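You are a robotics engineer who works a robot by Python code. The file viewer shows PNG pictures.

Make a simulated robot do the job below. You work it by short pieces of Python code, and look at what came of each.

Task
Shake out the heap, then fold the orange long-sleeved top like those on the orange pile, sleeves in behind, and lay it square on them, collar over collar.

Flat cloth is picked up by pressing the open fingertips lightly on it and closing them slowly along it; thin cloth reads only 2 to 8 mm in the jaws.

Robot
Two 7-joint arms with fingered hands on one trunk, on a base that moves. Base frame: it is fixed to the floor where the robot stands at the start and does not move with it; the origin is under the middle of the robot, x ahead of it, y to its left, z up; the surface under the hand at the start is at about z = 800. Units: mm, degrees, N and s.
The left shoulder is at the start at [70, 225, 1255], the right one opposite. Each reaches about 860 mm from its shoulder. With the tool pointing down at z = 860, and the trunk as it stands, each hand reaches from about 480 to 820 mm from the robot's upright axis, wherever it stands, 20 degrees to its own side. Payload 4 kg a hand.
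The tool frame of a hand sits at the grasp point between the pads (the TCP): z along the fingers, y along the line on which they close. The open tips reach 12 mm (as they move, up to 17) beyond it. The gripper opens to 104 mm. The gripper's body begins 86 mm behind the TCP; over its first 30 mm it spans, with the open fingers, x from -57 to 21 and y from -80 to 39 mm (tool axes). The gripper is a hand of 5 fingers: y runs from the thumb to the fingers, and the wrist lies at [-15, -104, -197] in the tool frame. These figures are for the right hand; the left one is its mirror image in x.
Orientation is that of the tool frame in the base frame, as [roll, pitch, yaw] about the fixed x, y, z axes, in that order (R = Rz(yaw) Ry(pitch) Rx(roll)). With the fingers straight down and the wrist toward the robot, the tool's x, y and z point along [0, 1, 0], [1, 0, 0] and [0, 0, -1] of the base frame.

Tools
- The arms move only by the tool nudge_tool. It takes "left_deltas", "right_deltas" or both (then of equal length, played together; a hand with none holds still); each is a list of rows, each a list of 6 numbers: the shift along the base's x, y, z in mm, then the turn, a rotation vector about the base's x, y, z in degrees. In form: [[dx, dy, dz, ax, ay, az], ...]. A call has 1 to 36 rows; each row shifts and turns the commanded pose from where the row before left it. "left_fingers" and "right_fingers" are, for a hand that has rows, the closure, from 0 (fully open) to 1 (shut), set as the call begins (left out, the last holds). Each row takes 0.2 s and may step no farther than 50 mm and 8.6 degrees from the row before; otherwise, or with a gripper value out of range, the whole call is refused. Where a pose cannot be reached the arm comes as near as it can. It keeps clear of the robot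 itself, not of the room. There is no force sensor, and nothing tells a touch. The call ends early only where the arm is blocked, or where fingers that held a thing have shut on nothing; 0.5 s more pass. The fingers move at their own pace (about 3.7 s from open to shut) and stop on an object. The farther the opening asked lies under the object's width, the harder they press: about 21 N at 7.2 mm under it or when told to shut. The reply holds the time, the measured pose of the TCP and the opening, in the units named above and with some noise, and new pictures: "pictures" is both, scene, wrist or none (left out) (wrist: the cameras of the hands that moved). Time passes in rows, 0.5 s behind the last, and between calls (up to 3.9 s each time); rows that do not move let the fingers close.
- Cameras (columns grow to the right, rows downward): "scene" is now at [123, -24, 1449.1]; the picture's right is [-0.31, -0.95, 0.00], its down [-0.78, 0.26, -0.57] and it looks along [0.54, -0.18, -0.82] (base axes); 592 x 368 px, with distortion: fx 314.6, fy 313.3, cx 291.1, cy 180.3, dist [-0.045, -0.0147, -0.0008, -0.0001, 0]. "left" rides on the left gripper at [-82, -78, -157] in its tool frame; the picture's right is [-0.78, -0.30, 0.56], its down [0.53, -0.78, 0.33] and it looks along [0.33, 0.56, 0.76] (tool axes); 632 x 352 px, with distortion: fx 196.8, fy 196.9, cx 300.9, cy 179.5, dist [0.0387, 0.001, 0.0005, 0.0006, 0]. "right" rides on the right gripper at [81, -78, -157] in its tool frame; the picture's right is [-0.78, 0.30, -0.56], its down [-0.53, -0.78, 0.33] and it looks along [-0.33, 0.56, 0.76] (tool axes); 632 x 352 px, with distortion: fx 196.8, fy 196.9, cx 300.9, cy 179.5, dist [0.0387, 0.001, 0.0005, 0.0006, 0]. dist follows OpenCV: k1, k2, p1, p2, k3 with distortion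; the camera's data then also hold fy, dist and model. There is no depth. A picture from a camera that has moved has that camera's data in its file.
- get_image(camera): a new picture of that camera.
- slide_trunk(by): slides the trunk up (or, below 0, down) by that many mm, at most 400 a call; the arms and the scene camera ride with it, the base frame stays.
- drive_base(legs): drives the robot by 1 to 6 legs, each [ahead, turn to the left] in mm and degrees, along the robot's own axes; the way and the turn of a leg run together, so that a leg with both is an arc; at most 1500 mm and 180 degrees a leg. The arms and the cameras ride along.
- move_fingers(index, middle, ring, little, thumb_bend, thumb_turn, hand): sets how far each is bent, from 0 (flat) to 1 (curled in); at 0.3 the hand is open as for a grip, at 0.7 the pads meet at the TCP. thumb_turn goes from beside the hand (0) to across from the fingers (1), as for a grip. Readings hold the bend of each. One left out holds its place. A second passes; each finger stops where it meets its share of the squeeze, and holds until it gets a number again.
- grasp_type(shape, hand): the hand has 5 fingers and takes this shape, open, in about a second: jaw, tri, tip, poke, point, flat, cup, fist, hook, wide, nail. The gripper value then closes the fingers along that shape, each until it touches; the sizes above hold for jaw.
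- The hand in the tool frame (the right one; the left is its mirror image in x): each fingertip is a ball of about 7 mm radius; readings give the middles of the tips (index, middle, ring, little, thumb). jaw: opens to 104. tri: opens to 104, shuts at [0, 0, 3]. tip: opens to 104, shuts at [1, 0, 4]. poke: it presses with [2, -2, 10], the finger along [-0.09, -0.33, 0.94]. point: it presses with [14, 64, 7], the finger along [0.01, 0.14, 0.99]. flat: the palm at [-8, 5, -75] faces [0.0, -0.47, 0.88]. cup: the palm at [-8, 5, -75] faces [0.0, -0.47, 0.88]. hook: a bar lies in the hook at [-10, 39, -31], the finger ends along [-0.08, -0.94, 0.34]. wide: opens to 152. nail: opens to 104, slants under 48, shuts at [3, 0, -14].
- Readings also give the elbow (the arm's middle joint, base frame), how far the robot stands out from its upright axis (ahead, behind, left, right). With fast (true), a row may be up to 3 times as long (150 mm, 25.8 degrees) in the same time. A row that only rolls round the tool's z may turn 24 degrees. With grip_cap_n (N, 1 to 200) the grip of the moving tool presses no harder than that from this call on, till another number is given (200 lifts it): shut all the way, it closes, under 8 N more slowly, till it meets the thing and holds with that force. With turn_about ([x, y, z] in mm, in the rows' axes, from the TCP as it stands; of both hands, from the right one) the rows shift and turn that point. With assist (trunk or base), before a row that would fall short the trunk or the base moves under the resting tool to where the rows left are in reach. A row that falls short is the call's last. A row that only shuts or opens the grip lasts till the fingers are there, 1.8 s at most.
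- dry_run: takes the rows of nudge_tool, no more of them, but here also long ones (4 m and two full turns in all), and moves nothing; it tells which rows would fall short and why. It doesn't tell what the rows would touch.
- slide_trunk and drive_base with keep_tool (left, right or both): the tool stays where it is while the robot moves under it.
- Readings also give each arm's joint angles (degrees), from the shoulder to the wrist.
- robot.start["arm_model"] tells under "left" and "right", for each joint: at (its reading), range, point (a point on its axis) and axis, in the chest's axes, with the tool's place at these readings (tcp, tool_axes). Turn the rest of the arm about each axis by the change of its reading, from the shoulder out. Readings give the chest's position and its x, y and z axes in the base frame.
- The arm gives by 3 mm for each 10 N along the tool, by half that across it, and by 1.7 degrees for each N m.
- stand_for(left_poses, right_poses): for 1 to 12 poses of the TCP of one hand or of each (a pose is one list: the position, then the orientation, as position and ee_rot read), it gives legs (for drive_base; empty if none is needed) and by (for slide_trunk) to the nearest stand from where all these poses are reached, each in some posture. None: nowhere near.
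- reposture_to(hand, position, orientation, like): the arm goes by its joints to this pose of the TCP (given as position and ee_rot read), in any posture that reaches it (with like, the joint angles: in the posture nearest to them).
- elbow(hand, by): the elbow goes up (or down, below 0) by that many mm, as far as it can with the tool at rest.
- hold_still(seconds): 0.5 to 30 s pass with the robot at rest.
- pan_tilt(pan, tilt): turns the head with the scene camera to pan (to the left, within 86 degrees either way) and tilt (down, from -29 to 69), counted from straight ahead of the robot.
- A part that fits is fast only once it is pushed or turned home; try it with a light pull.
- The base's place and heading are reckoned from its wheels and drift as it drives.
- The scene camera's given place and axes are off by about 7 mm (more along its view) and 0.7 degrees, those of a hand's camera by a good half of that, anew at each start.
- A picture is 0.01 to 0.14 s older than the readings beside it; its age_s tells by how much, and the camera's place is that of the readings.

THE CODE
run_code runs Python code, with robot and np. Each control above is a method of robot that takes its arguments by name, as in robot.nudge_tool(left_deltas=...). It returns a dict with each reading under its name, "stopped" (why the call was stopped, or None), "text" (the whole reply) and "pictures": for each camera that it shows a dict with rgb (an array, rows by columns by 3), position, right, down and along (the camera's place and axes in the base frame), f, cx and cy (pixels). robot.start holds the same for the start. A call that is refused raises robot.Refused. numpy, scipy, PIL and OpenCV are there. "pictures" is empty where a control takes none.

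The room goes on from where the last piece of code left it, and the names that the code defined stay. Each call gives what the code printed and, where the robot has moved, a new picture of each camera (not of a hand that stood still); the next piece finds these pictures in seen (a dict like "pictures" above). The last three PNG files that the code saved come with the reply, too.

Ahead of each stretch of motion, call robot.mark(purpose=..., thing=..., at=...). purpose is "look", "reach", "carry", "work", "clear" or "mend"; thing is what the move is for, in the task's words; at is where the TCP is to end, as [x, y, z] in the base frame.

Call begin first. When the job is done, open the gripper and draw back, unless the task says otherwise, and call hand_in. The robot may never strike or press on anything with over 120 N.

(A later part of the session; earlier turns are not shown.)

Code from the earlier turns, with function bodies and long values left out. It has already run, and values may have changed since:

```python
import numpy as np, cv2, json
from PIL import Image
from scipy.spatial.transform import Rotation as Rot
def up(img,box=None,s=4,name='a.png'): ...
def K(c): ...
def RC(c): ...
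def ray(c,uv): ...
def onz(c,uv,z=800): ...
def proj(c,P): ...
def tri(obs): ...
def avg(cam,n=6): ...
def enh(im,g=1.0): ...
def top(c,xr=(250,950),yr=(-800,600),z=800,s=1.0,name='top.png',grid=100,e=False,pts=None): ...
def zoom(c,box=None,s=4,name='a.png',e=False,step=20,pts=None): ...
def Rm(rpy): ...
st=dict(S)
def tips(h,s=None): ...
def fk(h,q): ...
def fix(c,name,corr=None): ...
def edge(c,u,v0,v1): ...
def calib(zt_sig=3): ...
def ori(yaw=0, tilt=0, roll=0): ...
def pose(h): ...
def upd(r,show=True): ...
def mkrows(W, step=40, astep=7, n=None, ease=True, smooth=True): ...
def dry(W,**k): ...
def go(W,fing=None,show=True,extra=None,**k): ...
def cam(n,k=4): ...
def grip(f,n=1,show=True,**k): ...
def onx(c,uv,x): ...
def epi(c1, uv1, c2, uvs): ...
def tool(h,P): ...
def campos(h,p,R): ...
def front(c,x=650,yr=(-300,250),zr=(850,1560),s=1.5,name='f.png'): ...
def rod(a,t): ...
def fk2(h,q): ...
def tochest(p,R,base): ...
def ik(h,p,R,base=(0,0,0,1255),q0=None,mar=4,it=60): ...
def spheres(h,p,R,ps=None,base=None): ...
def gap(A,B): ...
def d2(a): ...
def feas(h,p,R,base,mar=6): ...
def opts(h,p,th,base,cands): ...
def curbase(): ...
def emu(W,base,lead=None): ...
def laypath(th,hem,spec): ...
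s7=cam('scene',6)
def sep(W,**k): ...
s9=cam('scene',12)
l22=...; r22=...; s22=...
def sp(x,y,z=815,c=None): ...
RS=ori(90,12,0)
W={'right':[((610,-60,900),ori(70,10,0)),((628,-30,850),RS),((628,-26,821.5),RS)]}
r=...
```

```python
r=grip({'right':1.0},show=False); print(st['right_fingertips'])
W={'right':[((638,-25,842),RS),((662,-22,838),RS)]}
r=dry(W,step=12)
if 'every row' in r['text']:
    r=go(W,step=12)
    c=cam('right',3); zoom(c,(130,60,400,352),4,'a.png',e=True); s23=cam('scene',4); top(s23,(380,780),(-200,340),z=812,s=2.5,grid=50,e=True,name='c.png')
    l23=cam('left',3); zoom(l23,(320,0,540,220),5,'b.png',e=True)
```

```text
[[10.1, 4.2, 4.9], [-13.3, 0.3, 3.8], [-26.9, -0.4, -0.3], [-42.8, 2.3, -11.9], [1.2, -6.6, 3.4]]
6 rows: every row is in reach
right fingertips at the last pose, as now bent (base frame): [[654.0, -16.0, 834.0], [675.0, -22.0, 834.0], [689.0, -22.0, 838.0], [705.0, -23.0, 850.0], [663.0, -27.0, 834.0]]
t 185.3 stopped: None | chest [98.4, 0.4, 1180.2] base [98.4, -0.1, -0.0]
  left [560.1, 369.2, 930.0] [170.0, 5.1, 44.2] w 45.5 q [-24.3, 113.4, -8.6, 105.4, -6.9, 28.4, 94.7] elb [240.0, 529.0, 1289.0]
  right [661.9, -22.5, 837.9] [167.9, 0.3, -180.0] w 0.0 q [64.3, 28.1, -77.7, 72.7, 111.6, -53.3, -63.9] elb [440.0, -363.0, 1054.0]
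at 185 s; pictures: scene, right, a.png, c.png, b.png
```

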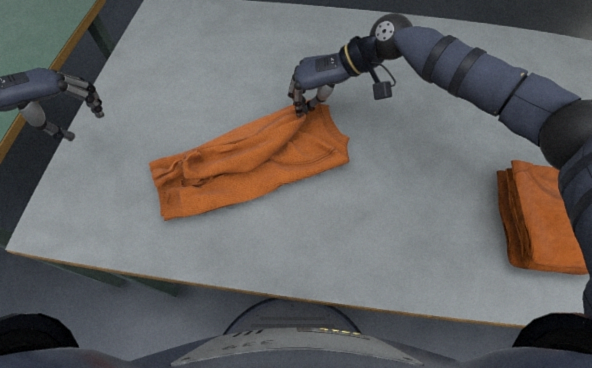

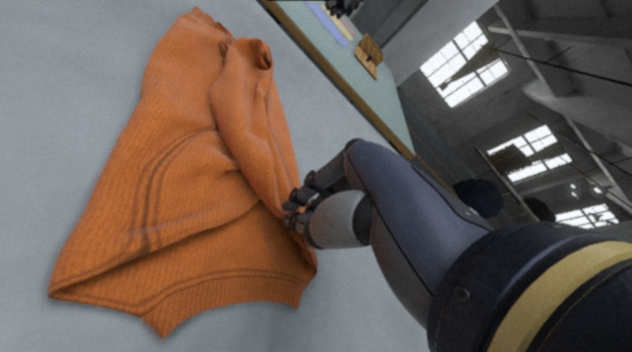

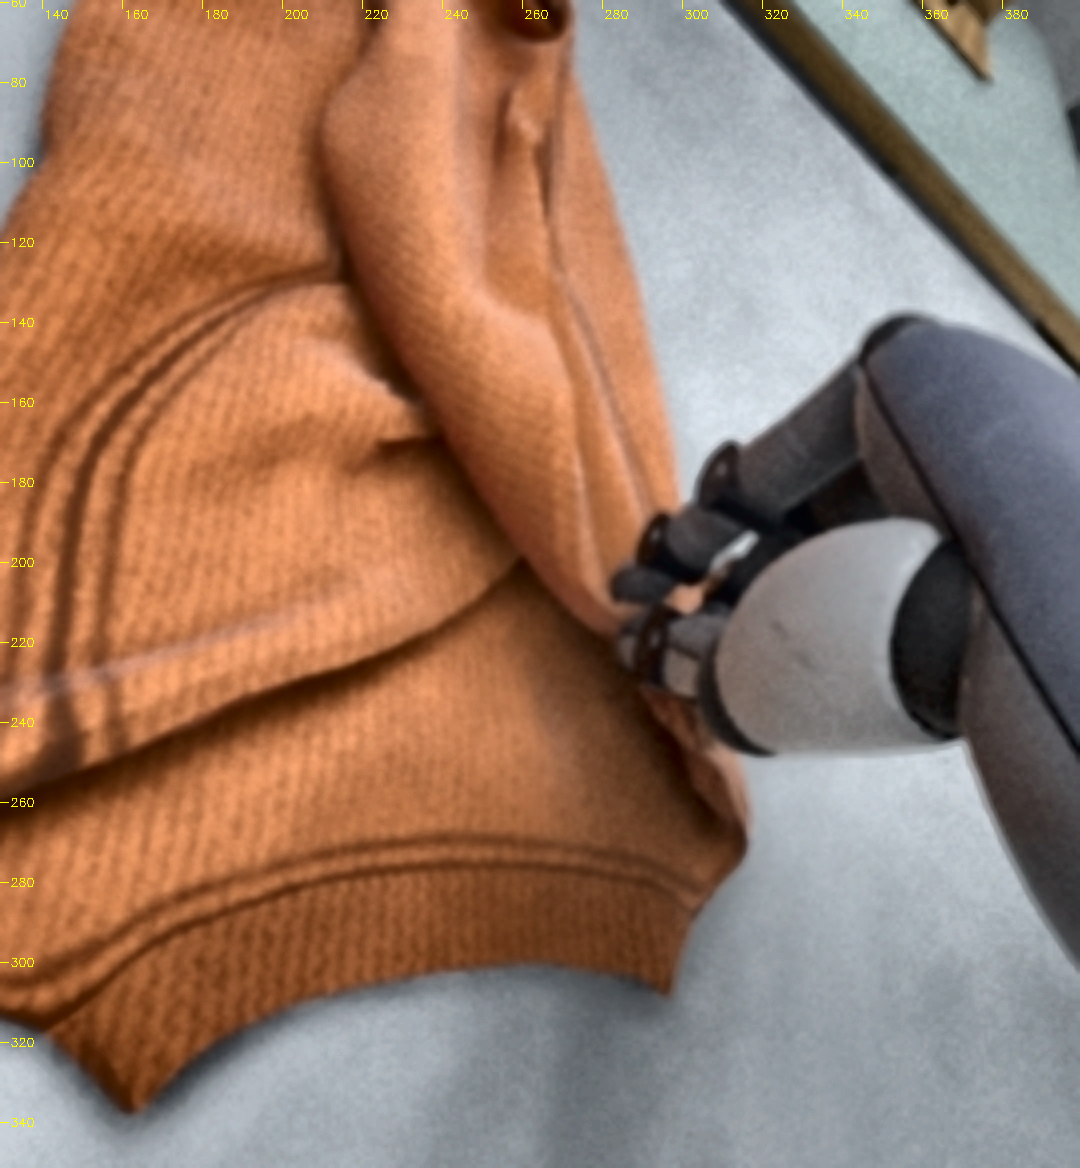

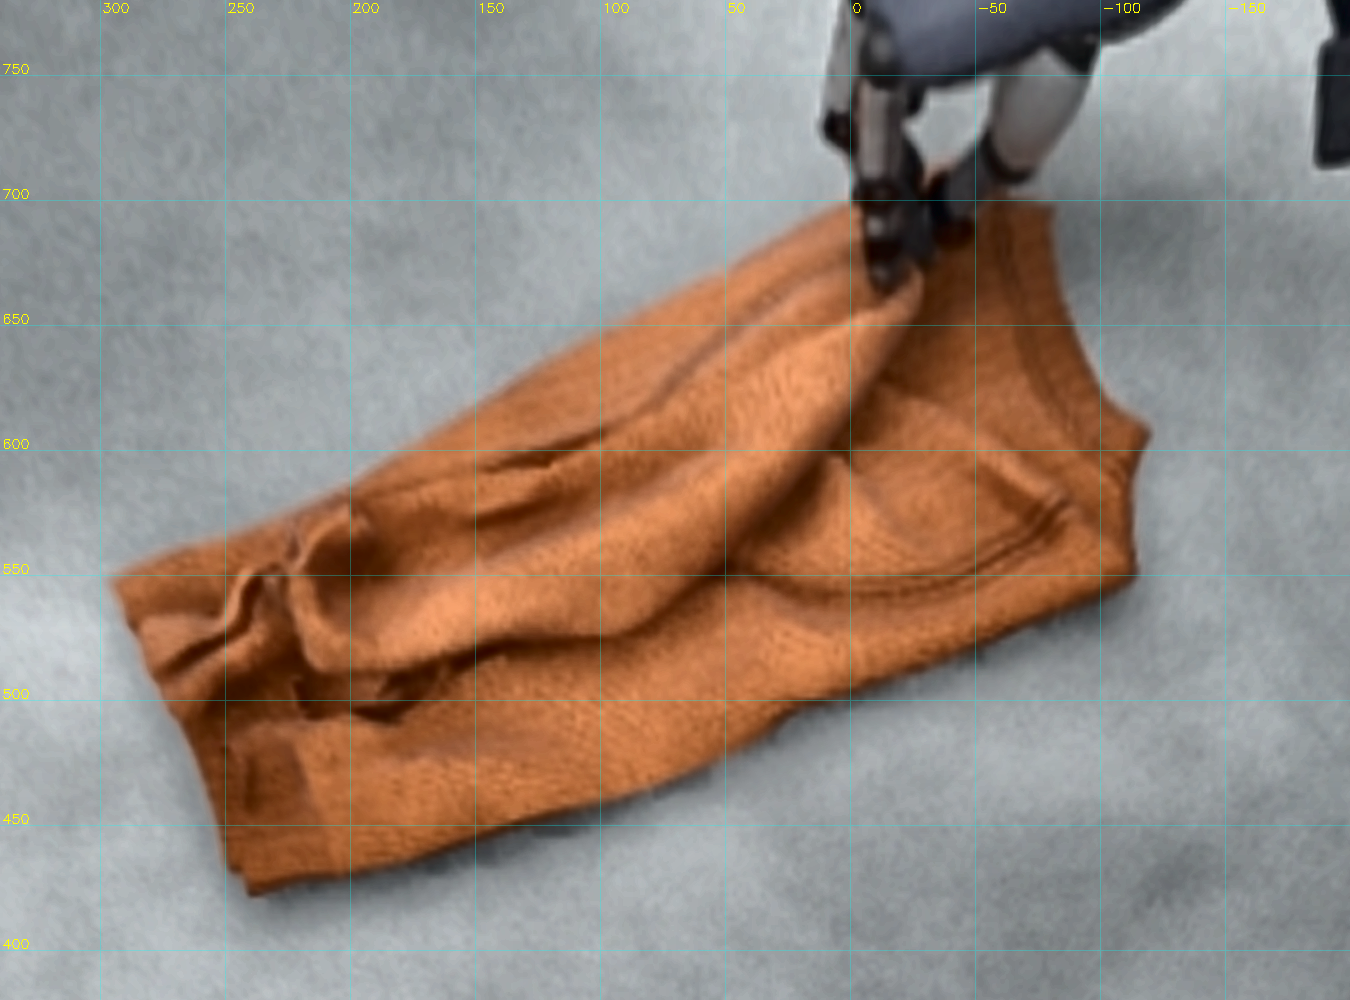

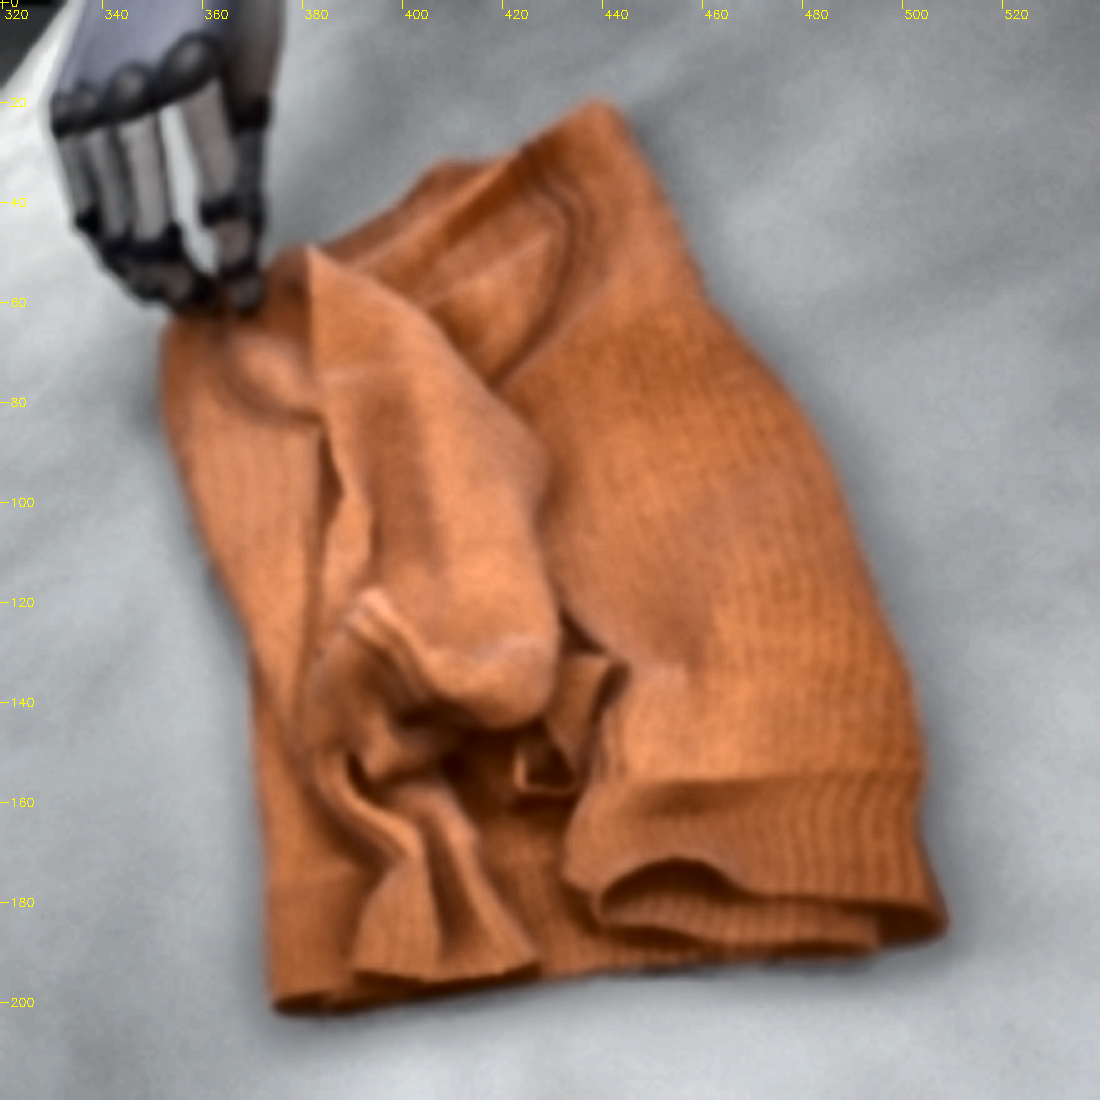

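```python
r=go({'right':[((663,-24,826),RS)]},n=1,show=False)
W={'right':[((663,-27,856),RS),((680,-75,915),ori(95,8,0))]}
r=dry(W,step=28)
if 'every row' in r['text']:
    robot.mark(purpose='clear',thing='far shoulder flap',at=[680,-75,915])
    grip({'right':0.75},show=False)
    r=go(W,{'right':0.5},step=28)
    r24=cam('right',4); top(r24,(480,780),(-180,120),z=808,s=3.5,grid=20,e=True,name='a.png'); s24=cam('scene',4); top(s24,(380,780),(-200,340),z=810,s=2.5,grid=50,e=True,name='c.png')
TH=-66.6; da=d2(TH); db=d2(TH+90)
def ab(a,b,z): return a*da+b*db+[0,0,z]
def chk(name,L,Rr,base):
    fl=feas('left',*L,base,mar=4); fr=feas('right',*Rr,base,mar=4)
    print('  ',name,fl[0],fr[0],'gap',round(gap(spheres('left',*L,fl[2],base),spheres('right',*Rr,fr[2],base))),fl[1].round(0),fr[1].round(0))
for base in [(98,0,0,1180),(98,0,20,1180),(98,0,20,1240),(98,0,30,1220)]:
    print(base)
    chk('start',(ab(312,480,812),ori(TH,0)),(ab(312,625,812),ori(TH+180,0)),base)
    chk('mid',(ab(150,480,930),ori(TH,15)),(ab(150,625,930),ori(TH+180,-10)),base)
    chk('end',(ab(-5,480,840),ori(TH,30)),(ab(-5,625,840),ori(TH+180,-20)),base)
    chk('pick',(ab(-15,480,812),ori(TH+90,0)),(ab(-35,615,812),ori(TH+180,0)),base)
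```

```text
6 rows: every row is in reach
right fingertips at the last pose, as now bent (base frame): [[672.0, -68.0, 910.0], [692.0, -74.0, 911.0], [706.0, -73.0, 915.0], [722.0, -71.0, 927.0], [680.0, -80.0, 911.0]]
t 188.7 stopped: None | chest [98.5, 0.3, 1180.1] base [98.4, -0.1, -0.0]
  left [560.2, 369.1, 930.0] [170.0, 5.1, 44.2] w 45.5 q [-24.3, 113.5, -8.7, 105.4, -6.9, 28.4, 94.7] elb [240.0, 529.0, 1289.0]
  right [680.2, -74.9, 915.1] [172.0, 0.3, -174.6] w 51.3 q [73.0, 31.0, -75.5, 70.7, 114.5, -67.8, -65.8] elb [449.0, -379.0, 1099.0]
(98, 0, 0, 1180)
   start True True gap 45 [ 38.   9. -56.  95.  42. -71.  -6.] [ 62.   6. -53.  39.  85. -87. -90.]
   mid True True gap 49 [ 25.  39. -33. 132.  62. -69.  -8.] [ 69.  -6. -57.  58.  75. -92. -58.]
   end True False gap 54 [-24.  29.  15. 123.  92. -70. -67.] [ 104.  -19. -143.   66.    5.   30.   89.]
   pick False False gap 43 [  -5.   33.  -35.  140.  -11. -102.   65.] [ 64. -19. -80.  42.  89. -61. -58.]
(98, 0, 20, 1180)
   start True True gap 45 [ 44. -12. -66.  75.  47. -67. -18.] [ 45.  38. -41.  71.  89. -85. -77.]
   mid True True gap 49 [ 39.  17. -49. 115.  64. -72. -17.] [ 58.  22. -47.  85.  76. -95. -44.]
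   end True True gap 54 [ 15.  46. -37. 112. 102. -51. -65.] [ 59.  -2. -60.  65.  59. -87. -38.]
   pick True True gap 43 [  12.   22.  -50.  130.   -8. -100.   55.] [ 50.   3. -56.  69.  68. -72. -46.]
(98, 0, 20, 1240)
   start True True gap 45 [ 41. -12. -68.  67.  47. -59. -23.] [ 43.  35. -43.  64.  88. -80. -84.]
   mid True True gap 49 [ 34.  19. -52. 111.  62. -66. -24.] [ 53.  23. -49.  83.  73. -89. -48.]
   end True True gap 54 [ 16.  45. -45. 104. 107. -47. -77.] [ 55.  -3. -62.  59.  56. -80. -43.]
   pick True True gap 43 [  4.  21. -49. 123. -13. -88.  55.] [ 47.   2. -59.  61.  68. -65. -52.]
(98, 0, 30, 1220)
   start False True gap 45 [ 61. -19. -97.  60.  74. -44. -16.] [ 31.  50. -33.  77.  93. -77. -79.]
   mid True True gap 49 [ 40.   8. -57. 103.  65. -69. -27.] [ 48.  37. -41.  95.  76. -90. -42.]
   end True True gap 54 [ 23.  32. -46.  99.  99. -58. -71.] [ 52.  11. -57.  75.  56. -85. -34.]
   pick True True gap 43 [ 13.  15. -55. 119. -10. -90.  50.] [ 43.  15. -53.  77.  66. -67. -43.]
at 189 s; pictures: scene, right, a.png, c.png
```

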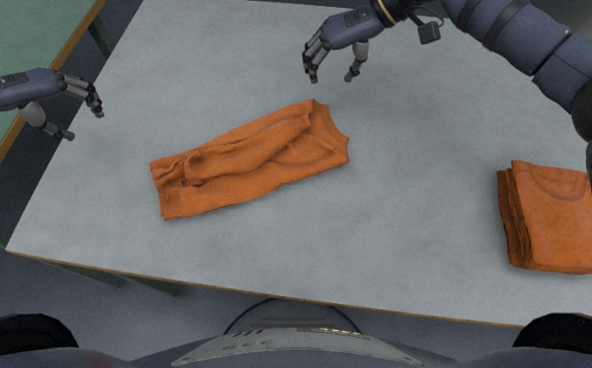

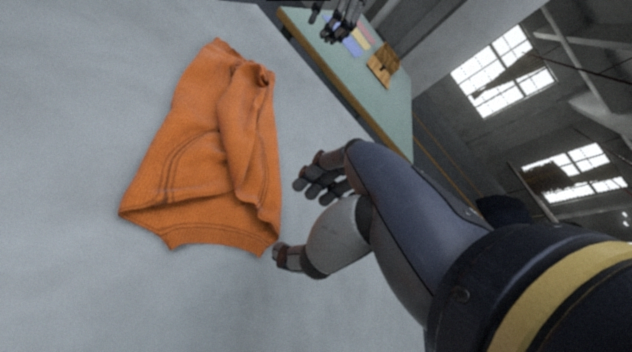

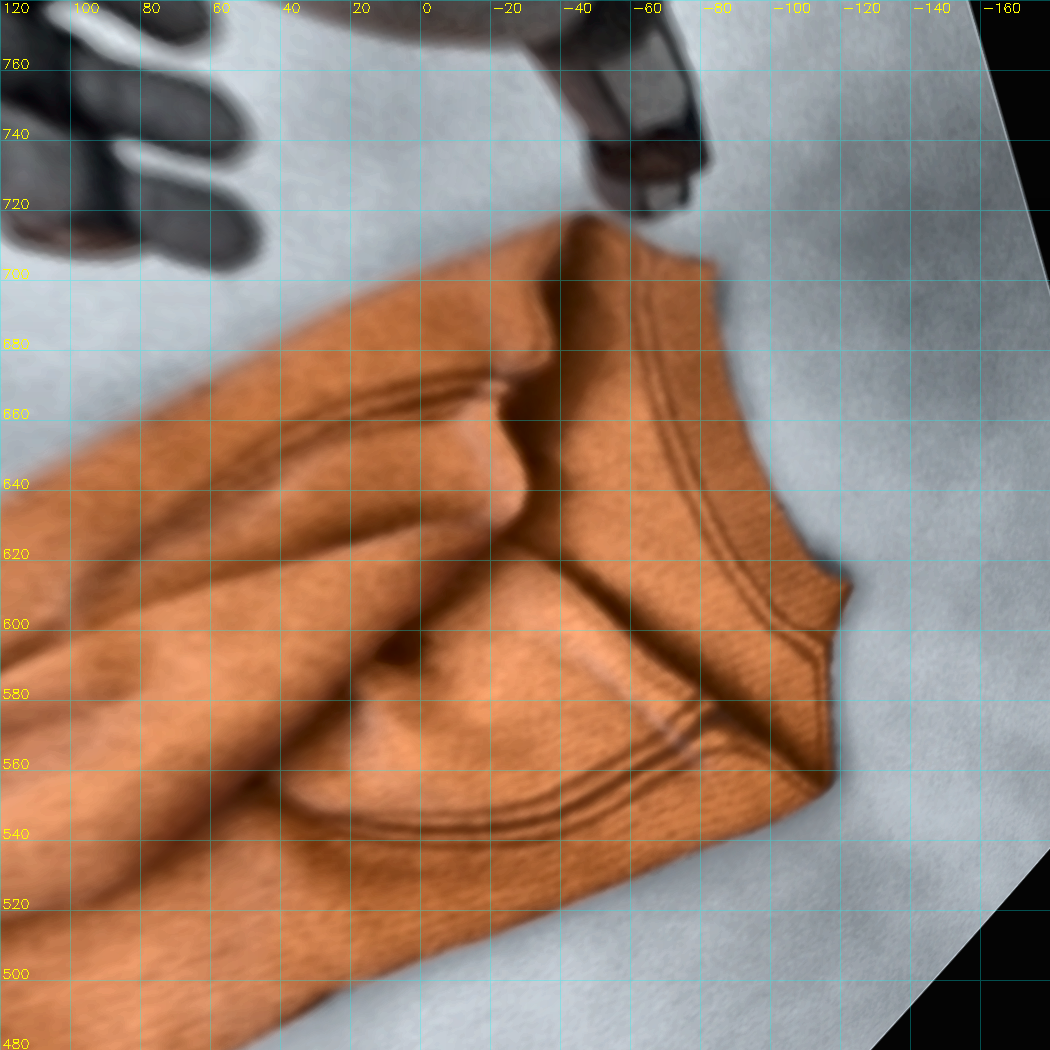

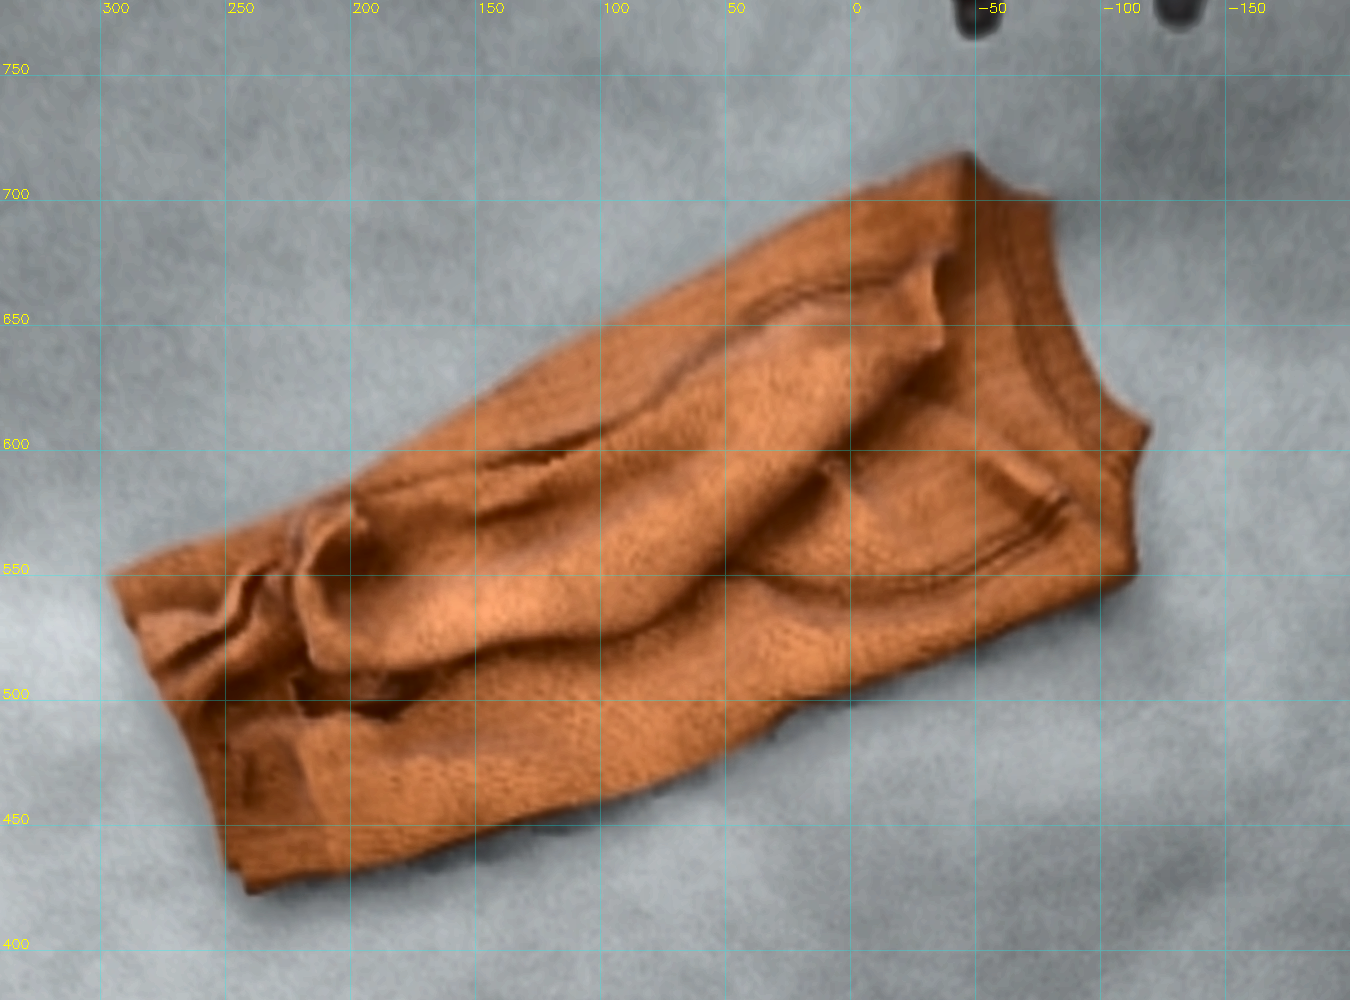

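```python
PD=-8; pa=d2(PD); pb=d2(PD+90); PC=np.array([408,-488,0.])
def pl(a,b,z): return PC+a*pa+b*pb+[0,0,z]
dT=PD-(TH+180)
for base in [(98,0,20,1180),(98,0,20,1230)]:
    print(base); chk('pick',(ab(-30,497,818),ori(TH,12)),(ab(-30,610,818),ori(TH+180,-12,10)),base)
for base in [(98,0,-50,1230),(98,0,-60,1180),(98,0,-60,1240),(98,0,-70,1230)]:
    print(base)
    chk('hang',(pl(-80,56,1070),ori(TH+dT,0)),(pl(-80,-56,1070),ori(TH+180+dT,10,10)),base)
    chk('mid',(pl(20,56,1000),ori(TH+dT,0)),(pl(20,-56,1000),ori(TH+180+dT,5,10)),base)
    chk('place',(pl(70,56,885),ori(TH+dT,12)),(pl(70,-56,885),ori(TH+180+dT,-12,10)),base)
```

```text
(98, 0, 20, 1180)
   pick True True gap 41 [ 22.  43. -39. 113.  82. -64. -48.] [ 57.  -5. -57.  56.  66. -84. -41.]
(98, 0, 20, 1230)
   pick True True gap 41 [ 20.  42. -43. 106.  82. -58. -55.] [ 54.  -7. -58.  49.  65. -79. -47.]
(98, 0, -50, 1230)
   hang True True gap 42 [  73.   -2.  -53.   67.   95. -106.  -69.] [ 44.  38. -21. 105.  72. -82.  -1.]
   mid True True gap 41 [  73.    1.  -55.   49.   91. -106.  -90.] [ 51.  24. -32.  84.  62. -78.  -7.]
   place False True gap 40 [  81.  -19.  -69.    6.  102. -107. -144.] [ 59.   8. -41.  49.  55. -75. -16.]
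(98, 0, -60, 1180)
   hang True True gap 42 [  73.   10.  -46.   78.   99. -109.  -58.] [ 58.  24. -28.  95.  71. -88.  -3.]
   mid True True gap 41 [  71.   16.  -48.   66.   95. -110.  -77.] [ 62.  10. -37.  73.  62. -81. -10.]
   place True True gap 40 [  67.   13.  -50.   38.   96. -107. -104.] [ 71.  -8. -43.  28.  56. -74. -23.]
(98, 0, -60, 1240)
   hang True True gap 42 [  67.   12.  -48.   80.   95. -105.  -62.] [ 51.  25. -30.  96.  69. -82.  -6.]
   mid True True gap 41 [  66.   17.  -50.   66.   92. -105.  -82.] [ 57.  11. -38.  72.  61. -75. -13.]
   place True True gap 40 [  66.    9.  -52.   25.   94. -104. -115.] [ 72. -13. -42.  12.  58. -65. -32.]
(98, 0, -70, 1230)
   hang True True gap 42 [  63.   25.  -42.   92.   98. -105.  -55.] [ 58.  12. -36.  85.  68. -82. -11.]
   mid True True gap 41 [  59.   32.  -43.   79.   96. -105.  -75.] [ 63.  -3. -42.  57.  62. -73. -20.]
   place True False gap 40 [  55.   29.  -45.   51.   98. -103. -102.] [ 76. -19. -90.  16. 103. -55. -29.]
at 189 s; pictures: none, as the robot has not moved
```

```python
cS=cam('scene',6); zoom(cS,None,2,'a.png')
top(cS,(250,850),(-700,450),z=805,s=1.2,name='top.png',e=True)
cR=cam('right'); cL=cam('left')
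Image.fromarray(np.vstack([cv2.resize(cL['rgb'],None,fx=1.6,fy=1.6,interpolation=cv2.INTER_CUBIC),cv2.resize(cR['rgb'],None,fx=1.6,fy=1.6,interpolation=cv2.INTER_CUBIC)])).save('b.png')
print(st['text'])
```

```text
time_s: 188.7
left_position: [560.2, 369.1, 930.0]
left_ee_rot: [170.0, 5.1, 44.2]
left_gripper_width: 45.5
left_shape: jaw
left_bend: [0.52, 0.52, 0.52, 0.52, 0.53, 1.0]
left_fingertips: [[-4.8, 30.5, 3.7], [10.5, 30.3, 3.7], [26.5, 31.7, -0.2], [42.6, 33.1, -12.6], [0.4, -30.6, 2.9]]
left_joint angles: [-24.3, 113.5, -8.7, 105.4, -6.9, 28.4, 94.7]
left_elbow: [240.0, 529.0, 1289.0]
right_position: [680.2, -74.9, 915.1]
right_ee_rot: [172.0, 0.3, -174.6]
right_gripper_width: 51.3
right_shape: jaw
right_bend: [0.5, 0.5, 0.5, 0.5, 0.51, 1.0]
right_fingertips: [[5.8, 33.4, 3.3], [-11.1, 33.2, 4.3], [-28.2, 33.6, 1.7], [-42.4, 35.2, -12.2], [0.1, -33.6, 3.1]]
right_joint angles: [73.0, 31.0, -75.5, 70.7, 114.5, -67.8, -65.8]
right_elbow: [449.0, -379.0, 1099.0]
right joints allow a turn about the tool's z of: [230.0, -100.0]
trunk travel left (down, up): [-675.0, 265.0]
robot x, y, heading: [98.4, -0.1, -0.0]
stands out: [660.0, 270.0, 600.0, 450.0]
chest position: [98.5, 0.3, 1180.1]
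chest axes: [[1.0, -0.0014, -0.0002], [0.0014, 1.0, -0.0001], [0.0002, 0.0001, 1.0]]
head pan, tilt: [-0.1, 62.1]
at 189 s; pictures: a.png, top.png, b.png
```

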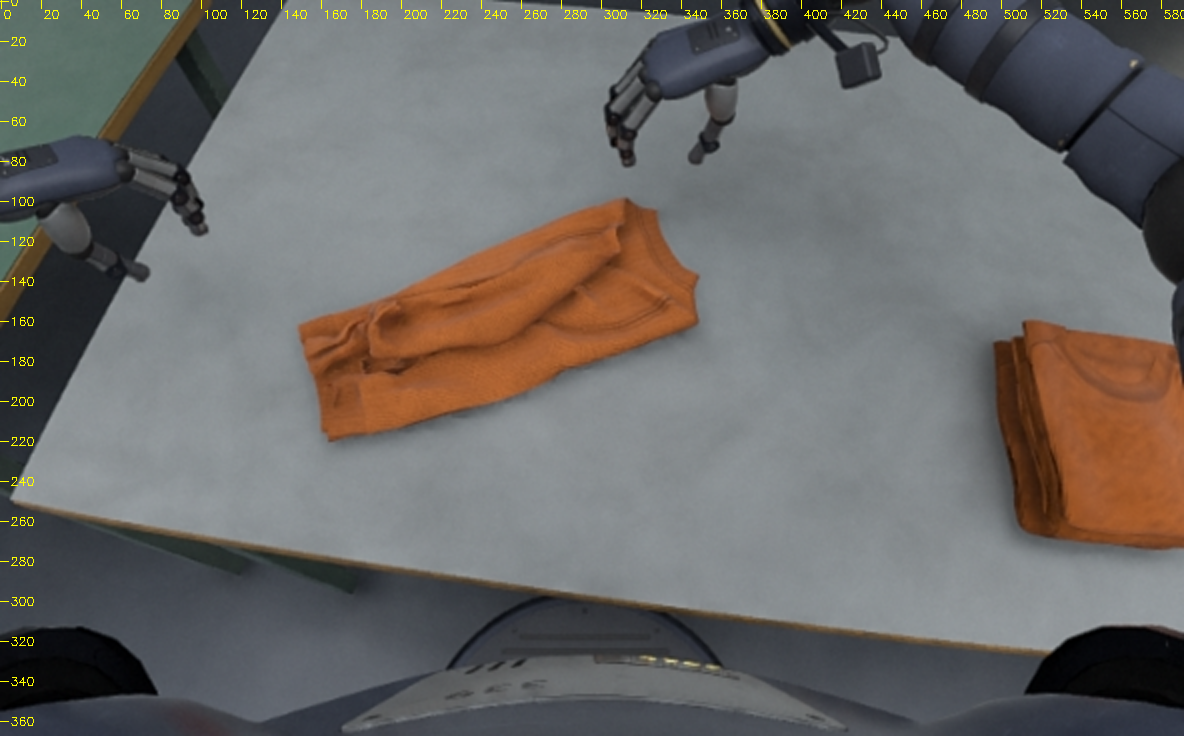

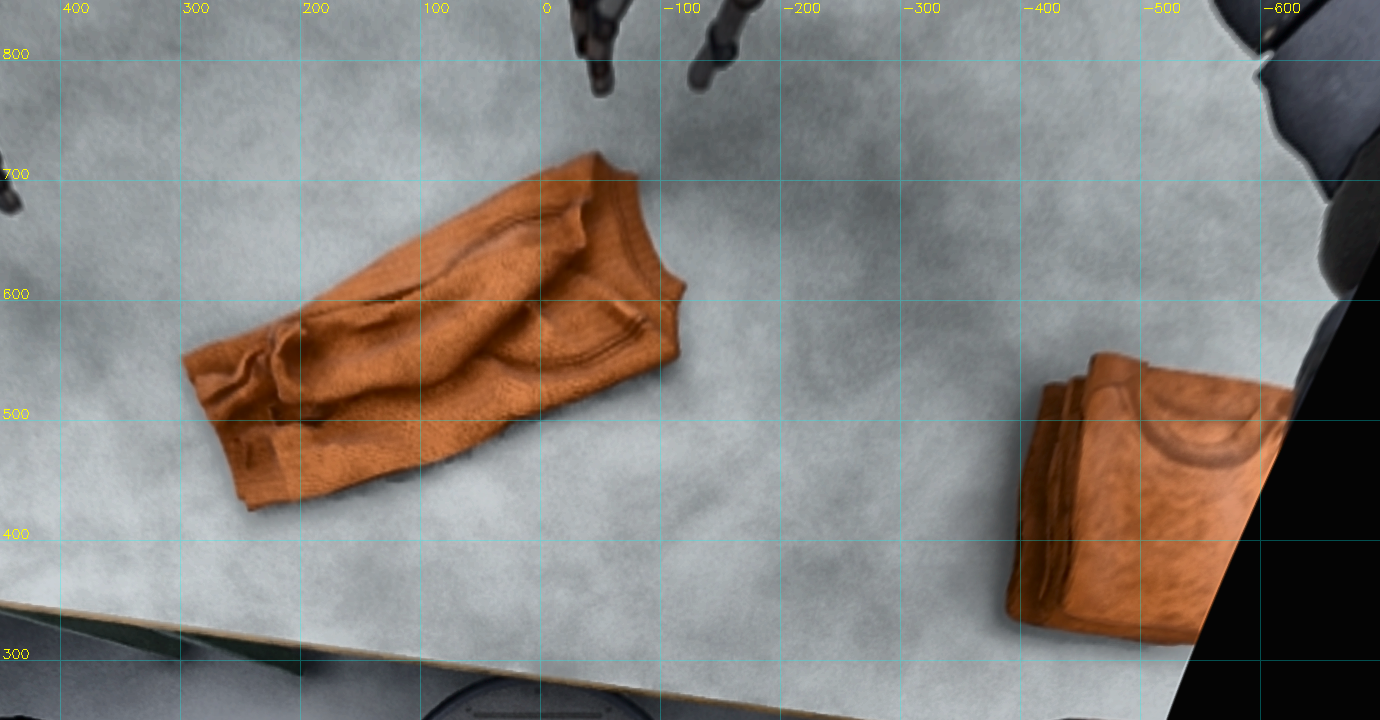

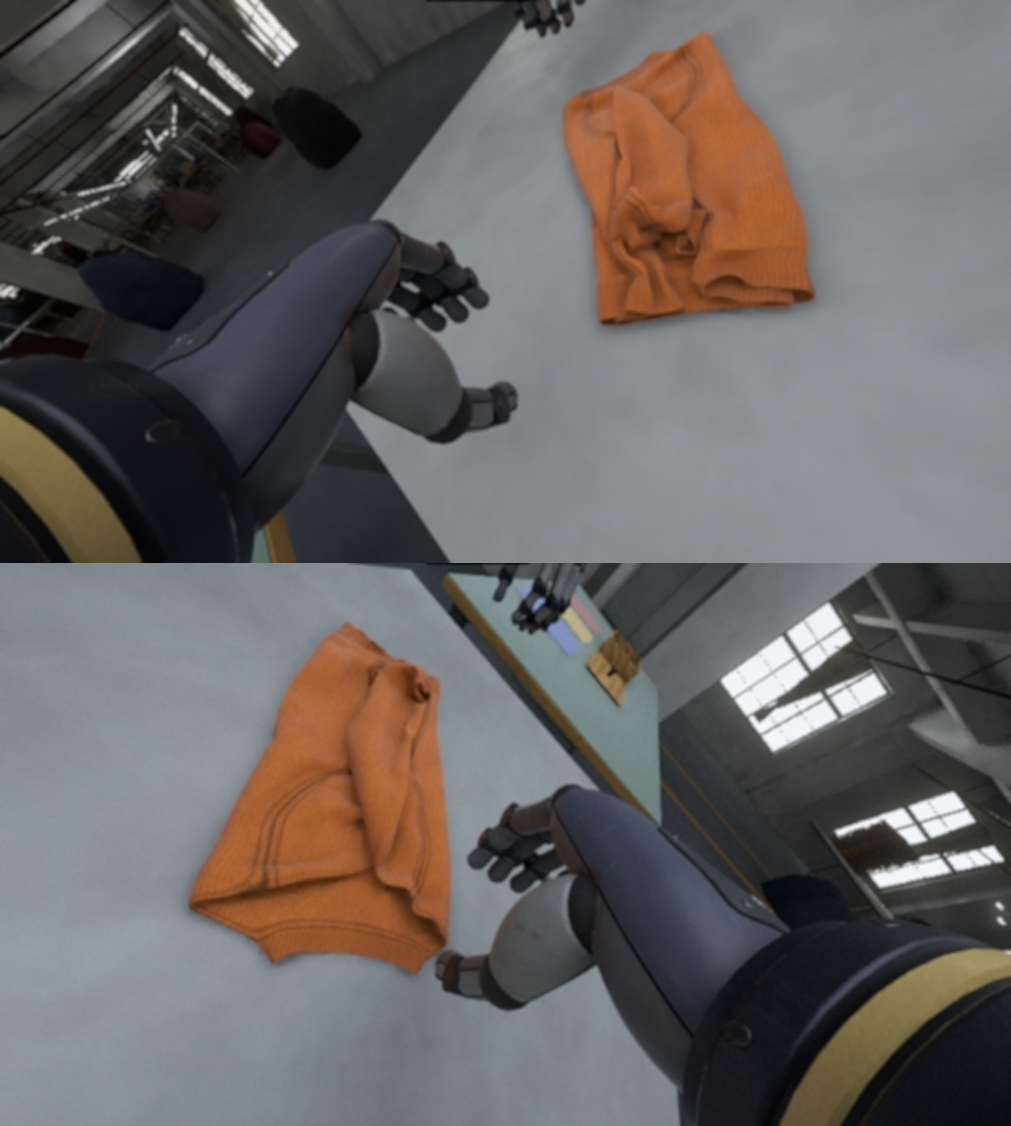

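```python
B20=(98.4,0,20,1180)
WL=[(ab(200,470,920),ori(TH+10,5)),(ab(312,480,880),ori(TH,0)),(ab(312,480,812),ori(TH,0)),(ab(280,480,870),ori(TH,3)),(ab(150,480,950),ori(TH,15)),(ab(30,480,900),ori(TH,25)),(ab(-22,480,840),ori(TH,30))]
WR=[(ab(312,625,915),ori(TH+180,0)),(ab(312,625,880),ori(TH+180,0)),(ab(312,625,812),ori(TH+180,0)),(ab(280,625,870),ori(TH+180,-2)),(ab(150,625,950),ori(TH+180,-10)),(ab(30,625,900),ori(TH+180,-17)),(ab(-22,625,840),ori(TH+180,-20))]
print(emu({'left':WL,'right':WR},B20))
for l,r in zip(WL,WR): chk('',l,r,B20)
```

```text
left hand would fall short: row 1, 2, 3, 4, 5, 6, 7 (row 1: joint 1, 2 at its end (1 is at the shoulder); short by 155.0 mm and 10.0 degrees; another posture of the arm reaches the last pose; with assist the robot looks for a place from which the rows are in reach)
    True True gap 99 [ 43.   5. -57. 111.  46. -82.   1.] [ 52.  41. -38.  79.  92. -94. -67.]
    True True gap 45 [ 50. -13. -63.  80.  49. -75. -13.] [ 49.  40. -39.  77.  91. -90. -70.]
    True True gap 45 [ 44. -12. -66.  75.  47. -67. -17.] [ 45.  38. -41.  72.  89. -85. -77.]
    True True gap 45 [ 46.  -6. -62.  88.  50. -73. -14.] [ 49.  38. -41.  80.  87. -89. -66.]
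    True True gap 49 [ 41.  16. -48. 116.  65. -74. -15.] [ 60.  22. -46.  86.  77. -97. -43.]
    True True gap 52 [ 23.  40. -37. 120.  87. -59. -42.] [ 61.   4. -56.  74.  64. -93. -37.]
    True True gap 54 [ 13.  47. -34. 112. 104. -53. -67.] [ 59.  -5. -60.  62.  58. -86. -38.]
at 189 s; pictures: scene
```

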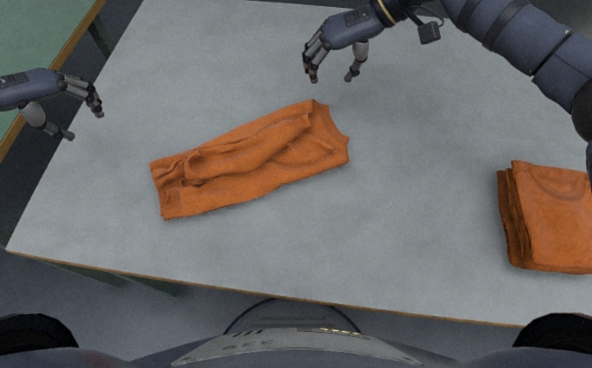

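```python
B0=(98.4,0,0,1180)
q0=np.array(st['left_joint angles'])
Pt=ab(270,470,960); Rt=ori(TH,0)
for B in (B0,B20):
    n,q1,ps=ik('left',Pt,Rt,B); print(n,q1.round(0))
    Rb=rod(np.array([0,0,1.]),np.radians(B[2]))
    for t in np.linspace(0,1,9):
        pp,RR,ps,ax=fk2('left',q0+(q1-q0)*t); print(round(t,2),(Rb@pp+[B[0],B[1],B[3]]).round(0),(Rb@RR)[:,2].round(2))
print(Pt, Rot.from_matrix(Rt).as_euler('xyz',degrees=True))
```

```text
0.4030416315435729 [ 49.  12. -49. 112.  52. -91.   5.]
0.0 [560. 370. 930.] [ 0.06 -0.18 -0.98]
0.12 [604. 395. 931.] [ 0.33 -0.2  -0.92]
0.25 [635. 408. 917.] [ 0.47 -0.14 -0.87]
0.38 [656. 389. 889.] [ 0.49 -0.11 -0.87]
0.5 [669. 329. 862.] [ 0.41 -0.13 -0.9 ]
0.62 [671. 233. 852.] [ 0.27 -0.19 -0.94]
0.75 [652. 119. 869.] [ 0.12 -0.21 -0.97]
0.88 [606.  14. 910.] [ 0.   -0.15 -0.99]
1.0 [539. -61. 960.] [ 0. -0. -1.]
0.04673548789372614 [ 55.  -9. -58.  94.  54. -86.  -6.]
0.0 [405. 506. 930.] [ 0.12 -0.15 -0.98]
0.12 [435. 558. 920.] [ 0.39 -0.07 -0.92]
0.25 [460. 582. 885.] [ 0.5   0.02 -0.87]
0.38 [496. 557. 836.] [ 0.48  0.02 -0.88]
0.5 [547. 474. 797.] [ 0.4  -0.07 -0.92]
0.62 [599. 344. 794.] [ 0.27 -0.19 -0.94]
0.75 [623. 192. 831.] [ 0.11 -0.26 -0.96]
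0.88 [602.  48. 895.] [-0.01 -0.19 -0.98]
1.0 [539. -61. 960.] [ 0. -0. -1.]
[538.57460454 -61.13424034 960.        ] [180.    0.   23.4]
at 189 s; pictures: none, as the robot has not moved
```

```python
Pt=ab(255,472,975); Rt=ori(TH,3)
n,q1,ps=ik('left',Pt,Rt,B0,mar=8); print(n,q1.round(0))
robot.mark(purpose='reach',thing='orange long-sleeved top',at=ab(312,480,812).round(0).tolist())
try:
    r=upd(robot.reposture_to(hand='left',position=Pt.round(1).tolist(),orientation=Rot.from_matrix(Rt).as_euler('xyz',degrees=True).round(1).tolist(),like=q1.round(1).tolist()))
except robot.Refused as e: print('refused',e)
```

```text
0.45878656081812 [ 48.  15. -46. 117.  54. -90.   6.]
t 192.4 stopped: None | chest [98.6, 0.3, 1179.9] base [98.4, -0.2, -0.0]
  left [534.5, -46.4, 975.0] [176.9, -0.2, 23.4] w 45.5 q [54.6, 19.9, -53.4, 116.8, 58.1, -83.2, 10.4] elb [433.0, 322.0, 1007.0]
  right [680.1, -74.7, 914.9] [172.0, 0.3, -174.6] w 51.3 q [74.0, 31.2, -77.1, 70.8, 115.7, -67.1, -66.1] elb [450.0, -379.0, 1103.0]
at 192 s; pictures: scene, left
```

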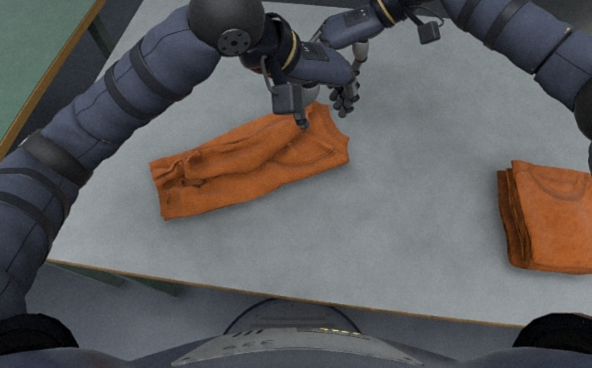

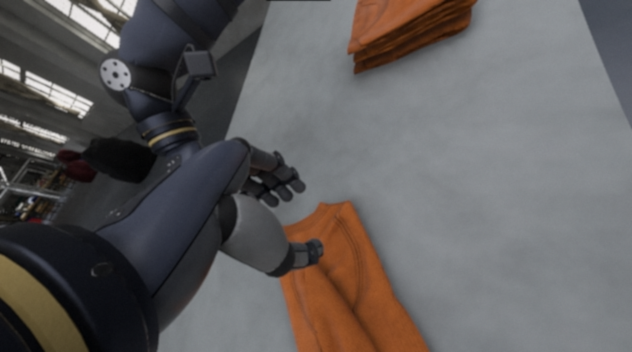

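```python
WL[0]=(pose('left')[0],pose('left')[1]); WR[0]=(pose('right')[0],pose('right')[1])
for H in (0,10,15,20):
    print(H, emu({'left':WL,'right':WR},(98.4,0,H,1180)))
```

```text
0 right hand would fall short: row 6, 7 (row 6: the arm would meet the robot's body; short by 5.0 mm and 0.0 degrees; no clear posture reaches the last pose from here; with assist the robot looks for a place from which the rows are in reach)
10 every row is in reach
15 every row is in reach
20 every row is in reach
at 192 s; pictures: scene
```

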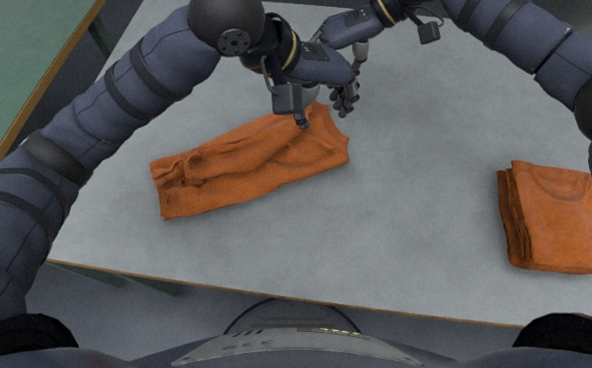

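```python
WL2=WL+[(ab(-35,497,870),ori(TH,15)),(ab(-40,497,814),ori(TH,8)),(ab(0,497,900),ori(TH,8)),(ab(100,497,1040),ori(TH,0))]
WR2=WR+[(ab(-35,610,870),ori(TH+180,-15,5)),(ab(-40,610,814),ori(TH+180,-8,5)),(ab(0,610,900),ori(TH+180,-8,10)),(ab(100,610,1040),ori(TH+180,0,10))]
for H in (10,15,20,25):
    print(H, emu({'left':WL2,'right':WR2},(98.4,0,H,1180)))
```

```text
10 every row is in reach
15 every row is in reach
20 every row is in reach
25 every row is in reach
at 192 s; pictures: scene
```

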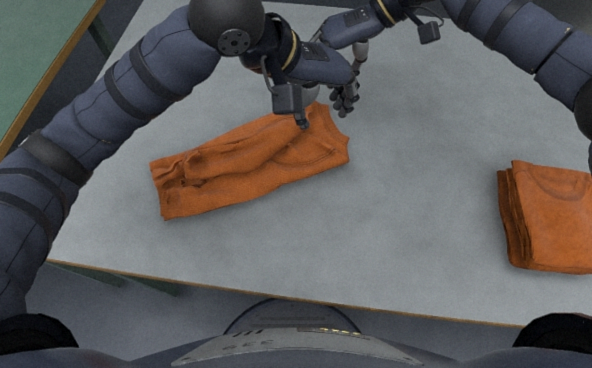

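```python
r=upd(robot.drive_base(legs=[[0,15]],keep_tool='both'))
r=upd(robot.hold_still(seconds=0.5))
cS=cam('scene',6); cR=cam('right'); cL=cam('left')
def topab(c,ar=(-120,420),br=(400,700),z=805,s=2.0,name=None,e=True,pts=None,grid=50):
    A,B=np.meshgrid(np.arange(ar[0],ar[1],1/s),np.arange(br[1],br[0],-1/s))
    P=A.ravel()[:,None]*da+B.ravel()[:,None]*db+[0,0,z]; uv=proj(c,P).astype(np.float32)
    im=cv2.remap(c['rgb'],uv[:,0].reshape(A.shape),uv[:,1].reshape(A.shape),cv2.INTER_CUBIC)
    if e: im=enh(im)
    ov=im.copy()
    As=range(int(np.ceil(ar[0]/grid))*grid,ar[1],grid); Bs=range(int(np.ceil(br[0]/grid))*grid,br[1],grid)
    for a in As: q=int((a-ar[0])*s); cv2.line(ov,(q,0),(q,im.shape[0]),(0,255,255),1)
    for b in Bs: q=int((br[1]-b)*s); cv2.line(ov,(0,q),(im.shape[1],q),(0,255,255),1)
    im=cv2.addWeighted(ov,.3,im,.7,0)
    for a in As: cv2.putText(im,str(a),(int((a-ar[0])*s)+2,12),0,.45,(255,255,0),1)
    for b in Bs: cv2.putText(im,str(b),(2,int((br[1]-b)*s)-2),0,.45,(255,255,0),1)
    for p in (pts if pts is not None else []): cv2.circle(im,(int((np.dot(p,da)-ar[0])*s),int((br[1]-np.dot(p,db))*s)),4,(0,0,255),-1)
    if name: Image.fromarray(im).save(name)
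    return im
topab(cS,name='a.png')
Image.fromarray(np.hstack([topab(cL,(200,420),s=2.5),topab(cR,(200,420),s=2.5)])).save('b.png')
```

```text
t 195.4 stopped: None | chest [98.4, -0.1, 1179.4] base [96.5, 0.4, 15.1]
  left [533.7, -46.4, 974.7] [177.2, -0.1, 23.4] w 45.5 q [59.1, 3.2, -60.3, 102.9, 60.3, -80.5, 1.7] elb [386.0, 311.0, 1018.0]
  right [680.2, -74.6, 914.6] [172.1, 0.2, -174.3] w 51.3 q [68.3, 56.5, -73.4, 87.5, 116.7, -61.8, -61.9] elb [473.0, -406.0, 1112.0]
t 195.9 stopped: None | chest [98.5, 0.0, 1179.4] base [96.5, 0.4, 15.1]
  left [534.0, -46.7, 974.7] [177.2, 0.0, 23.4] w 45.5 q [59.1, 3.1, -60.3, 102.9, 60.3, -80.5, 1.7] elb [386.0, 311.0, 1018.0]
  right [680.4, -74.9, 914.4] [172.1, 0.2, -174.4] w 51.3 q [68.3, 56.5, -73.4, 87.4, 116.7, -61.9, -61.9] elb [473.0, -406.0, 1112.0]
at 196 s; pictures: scene, a.png, b.png
```

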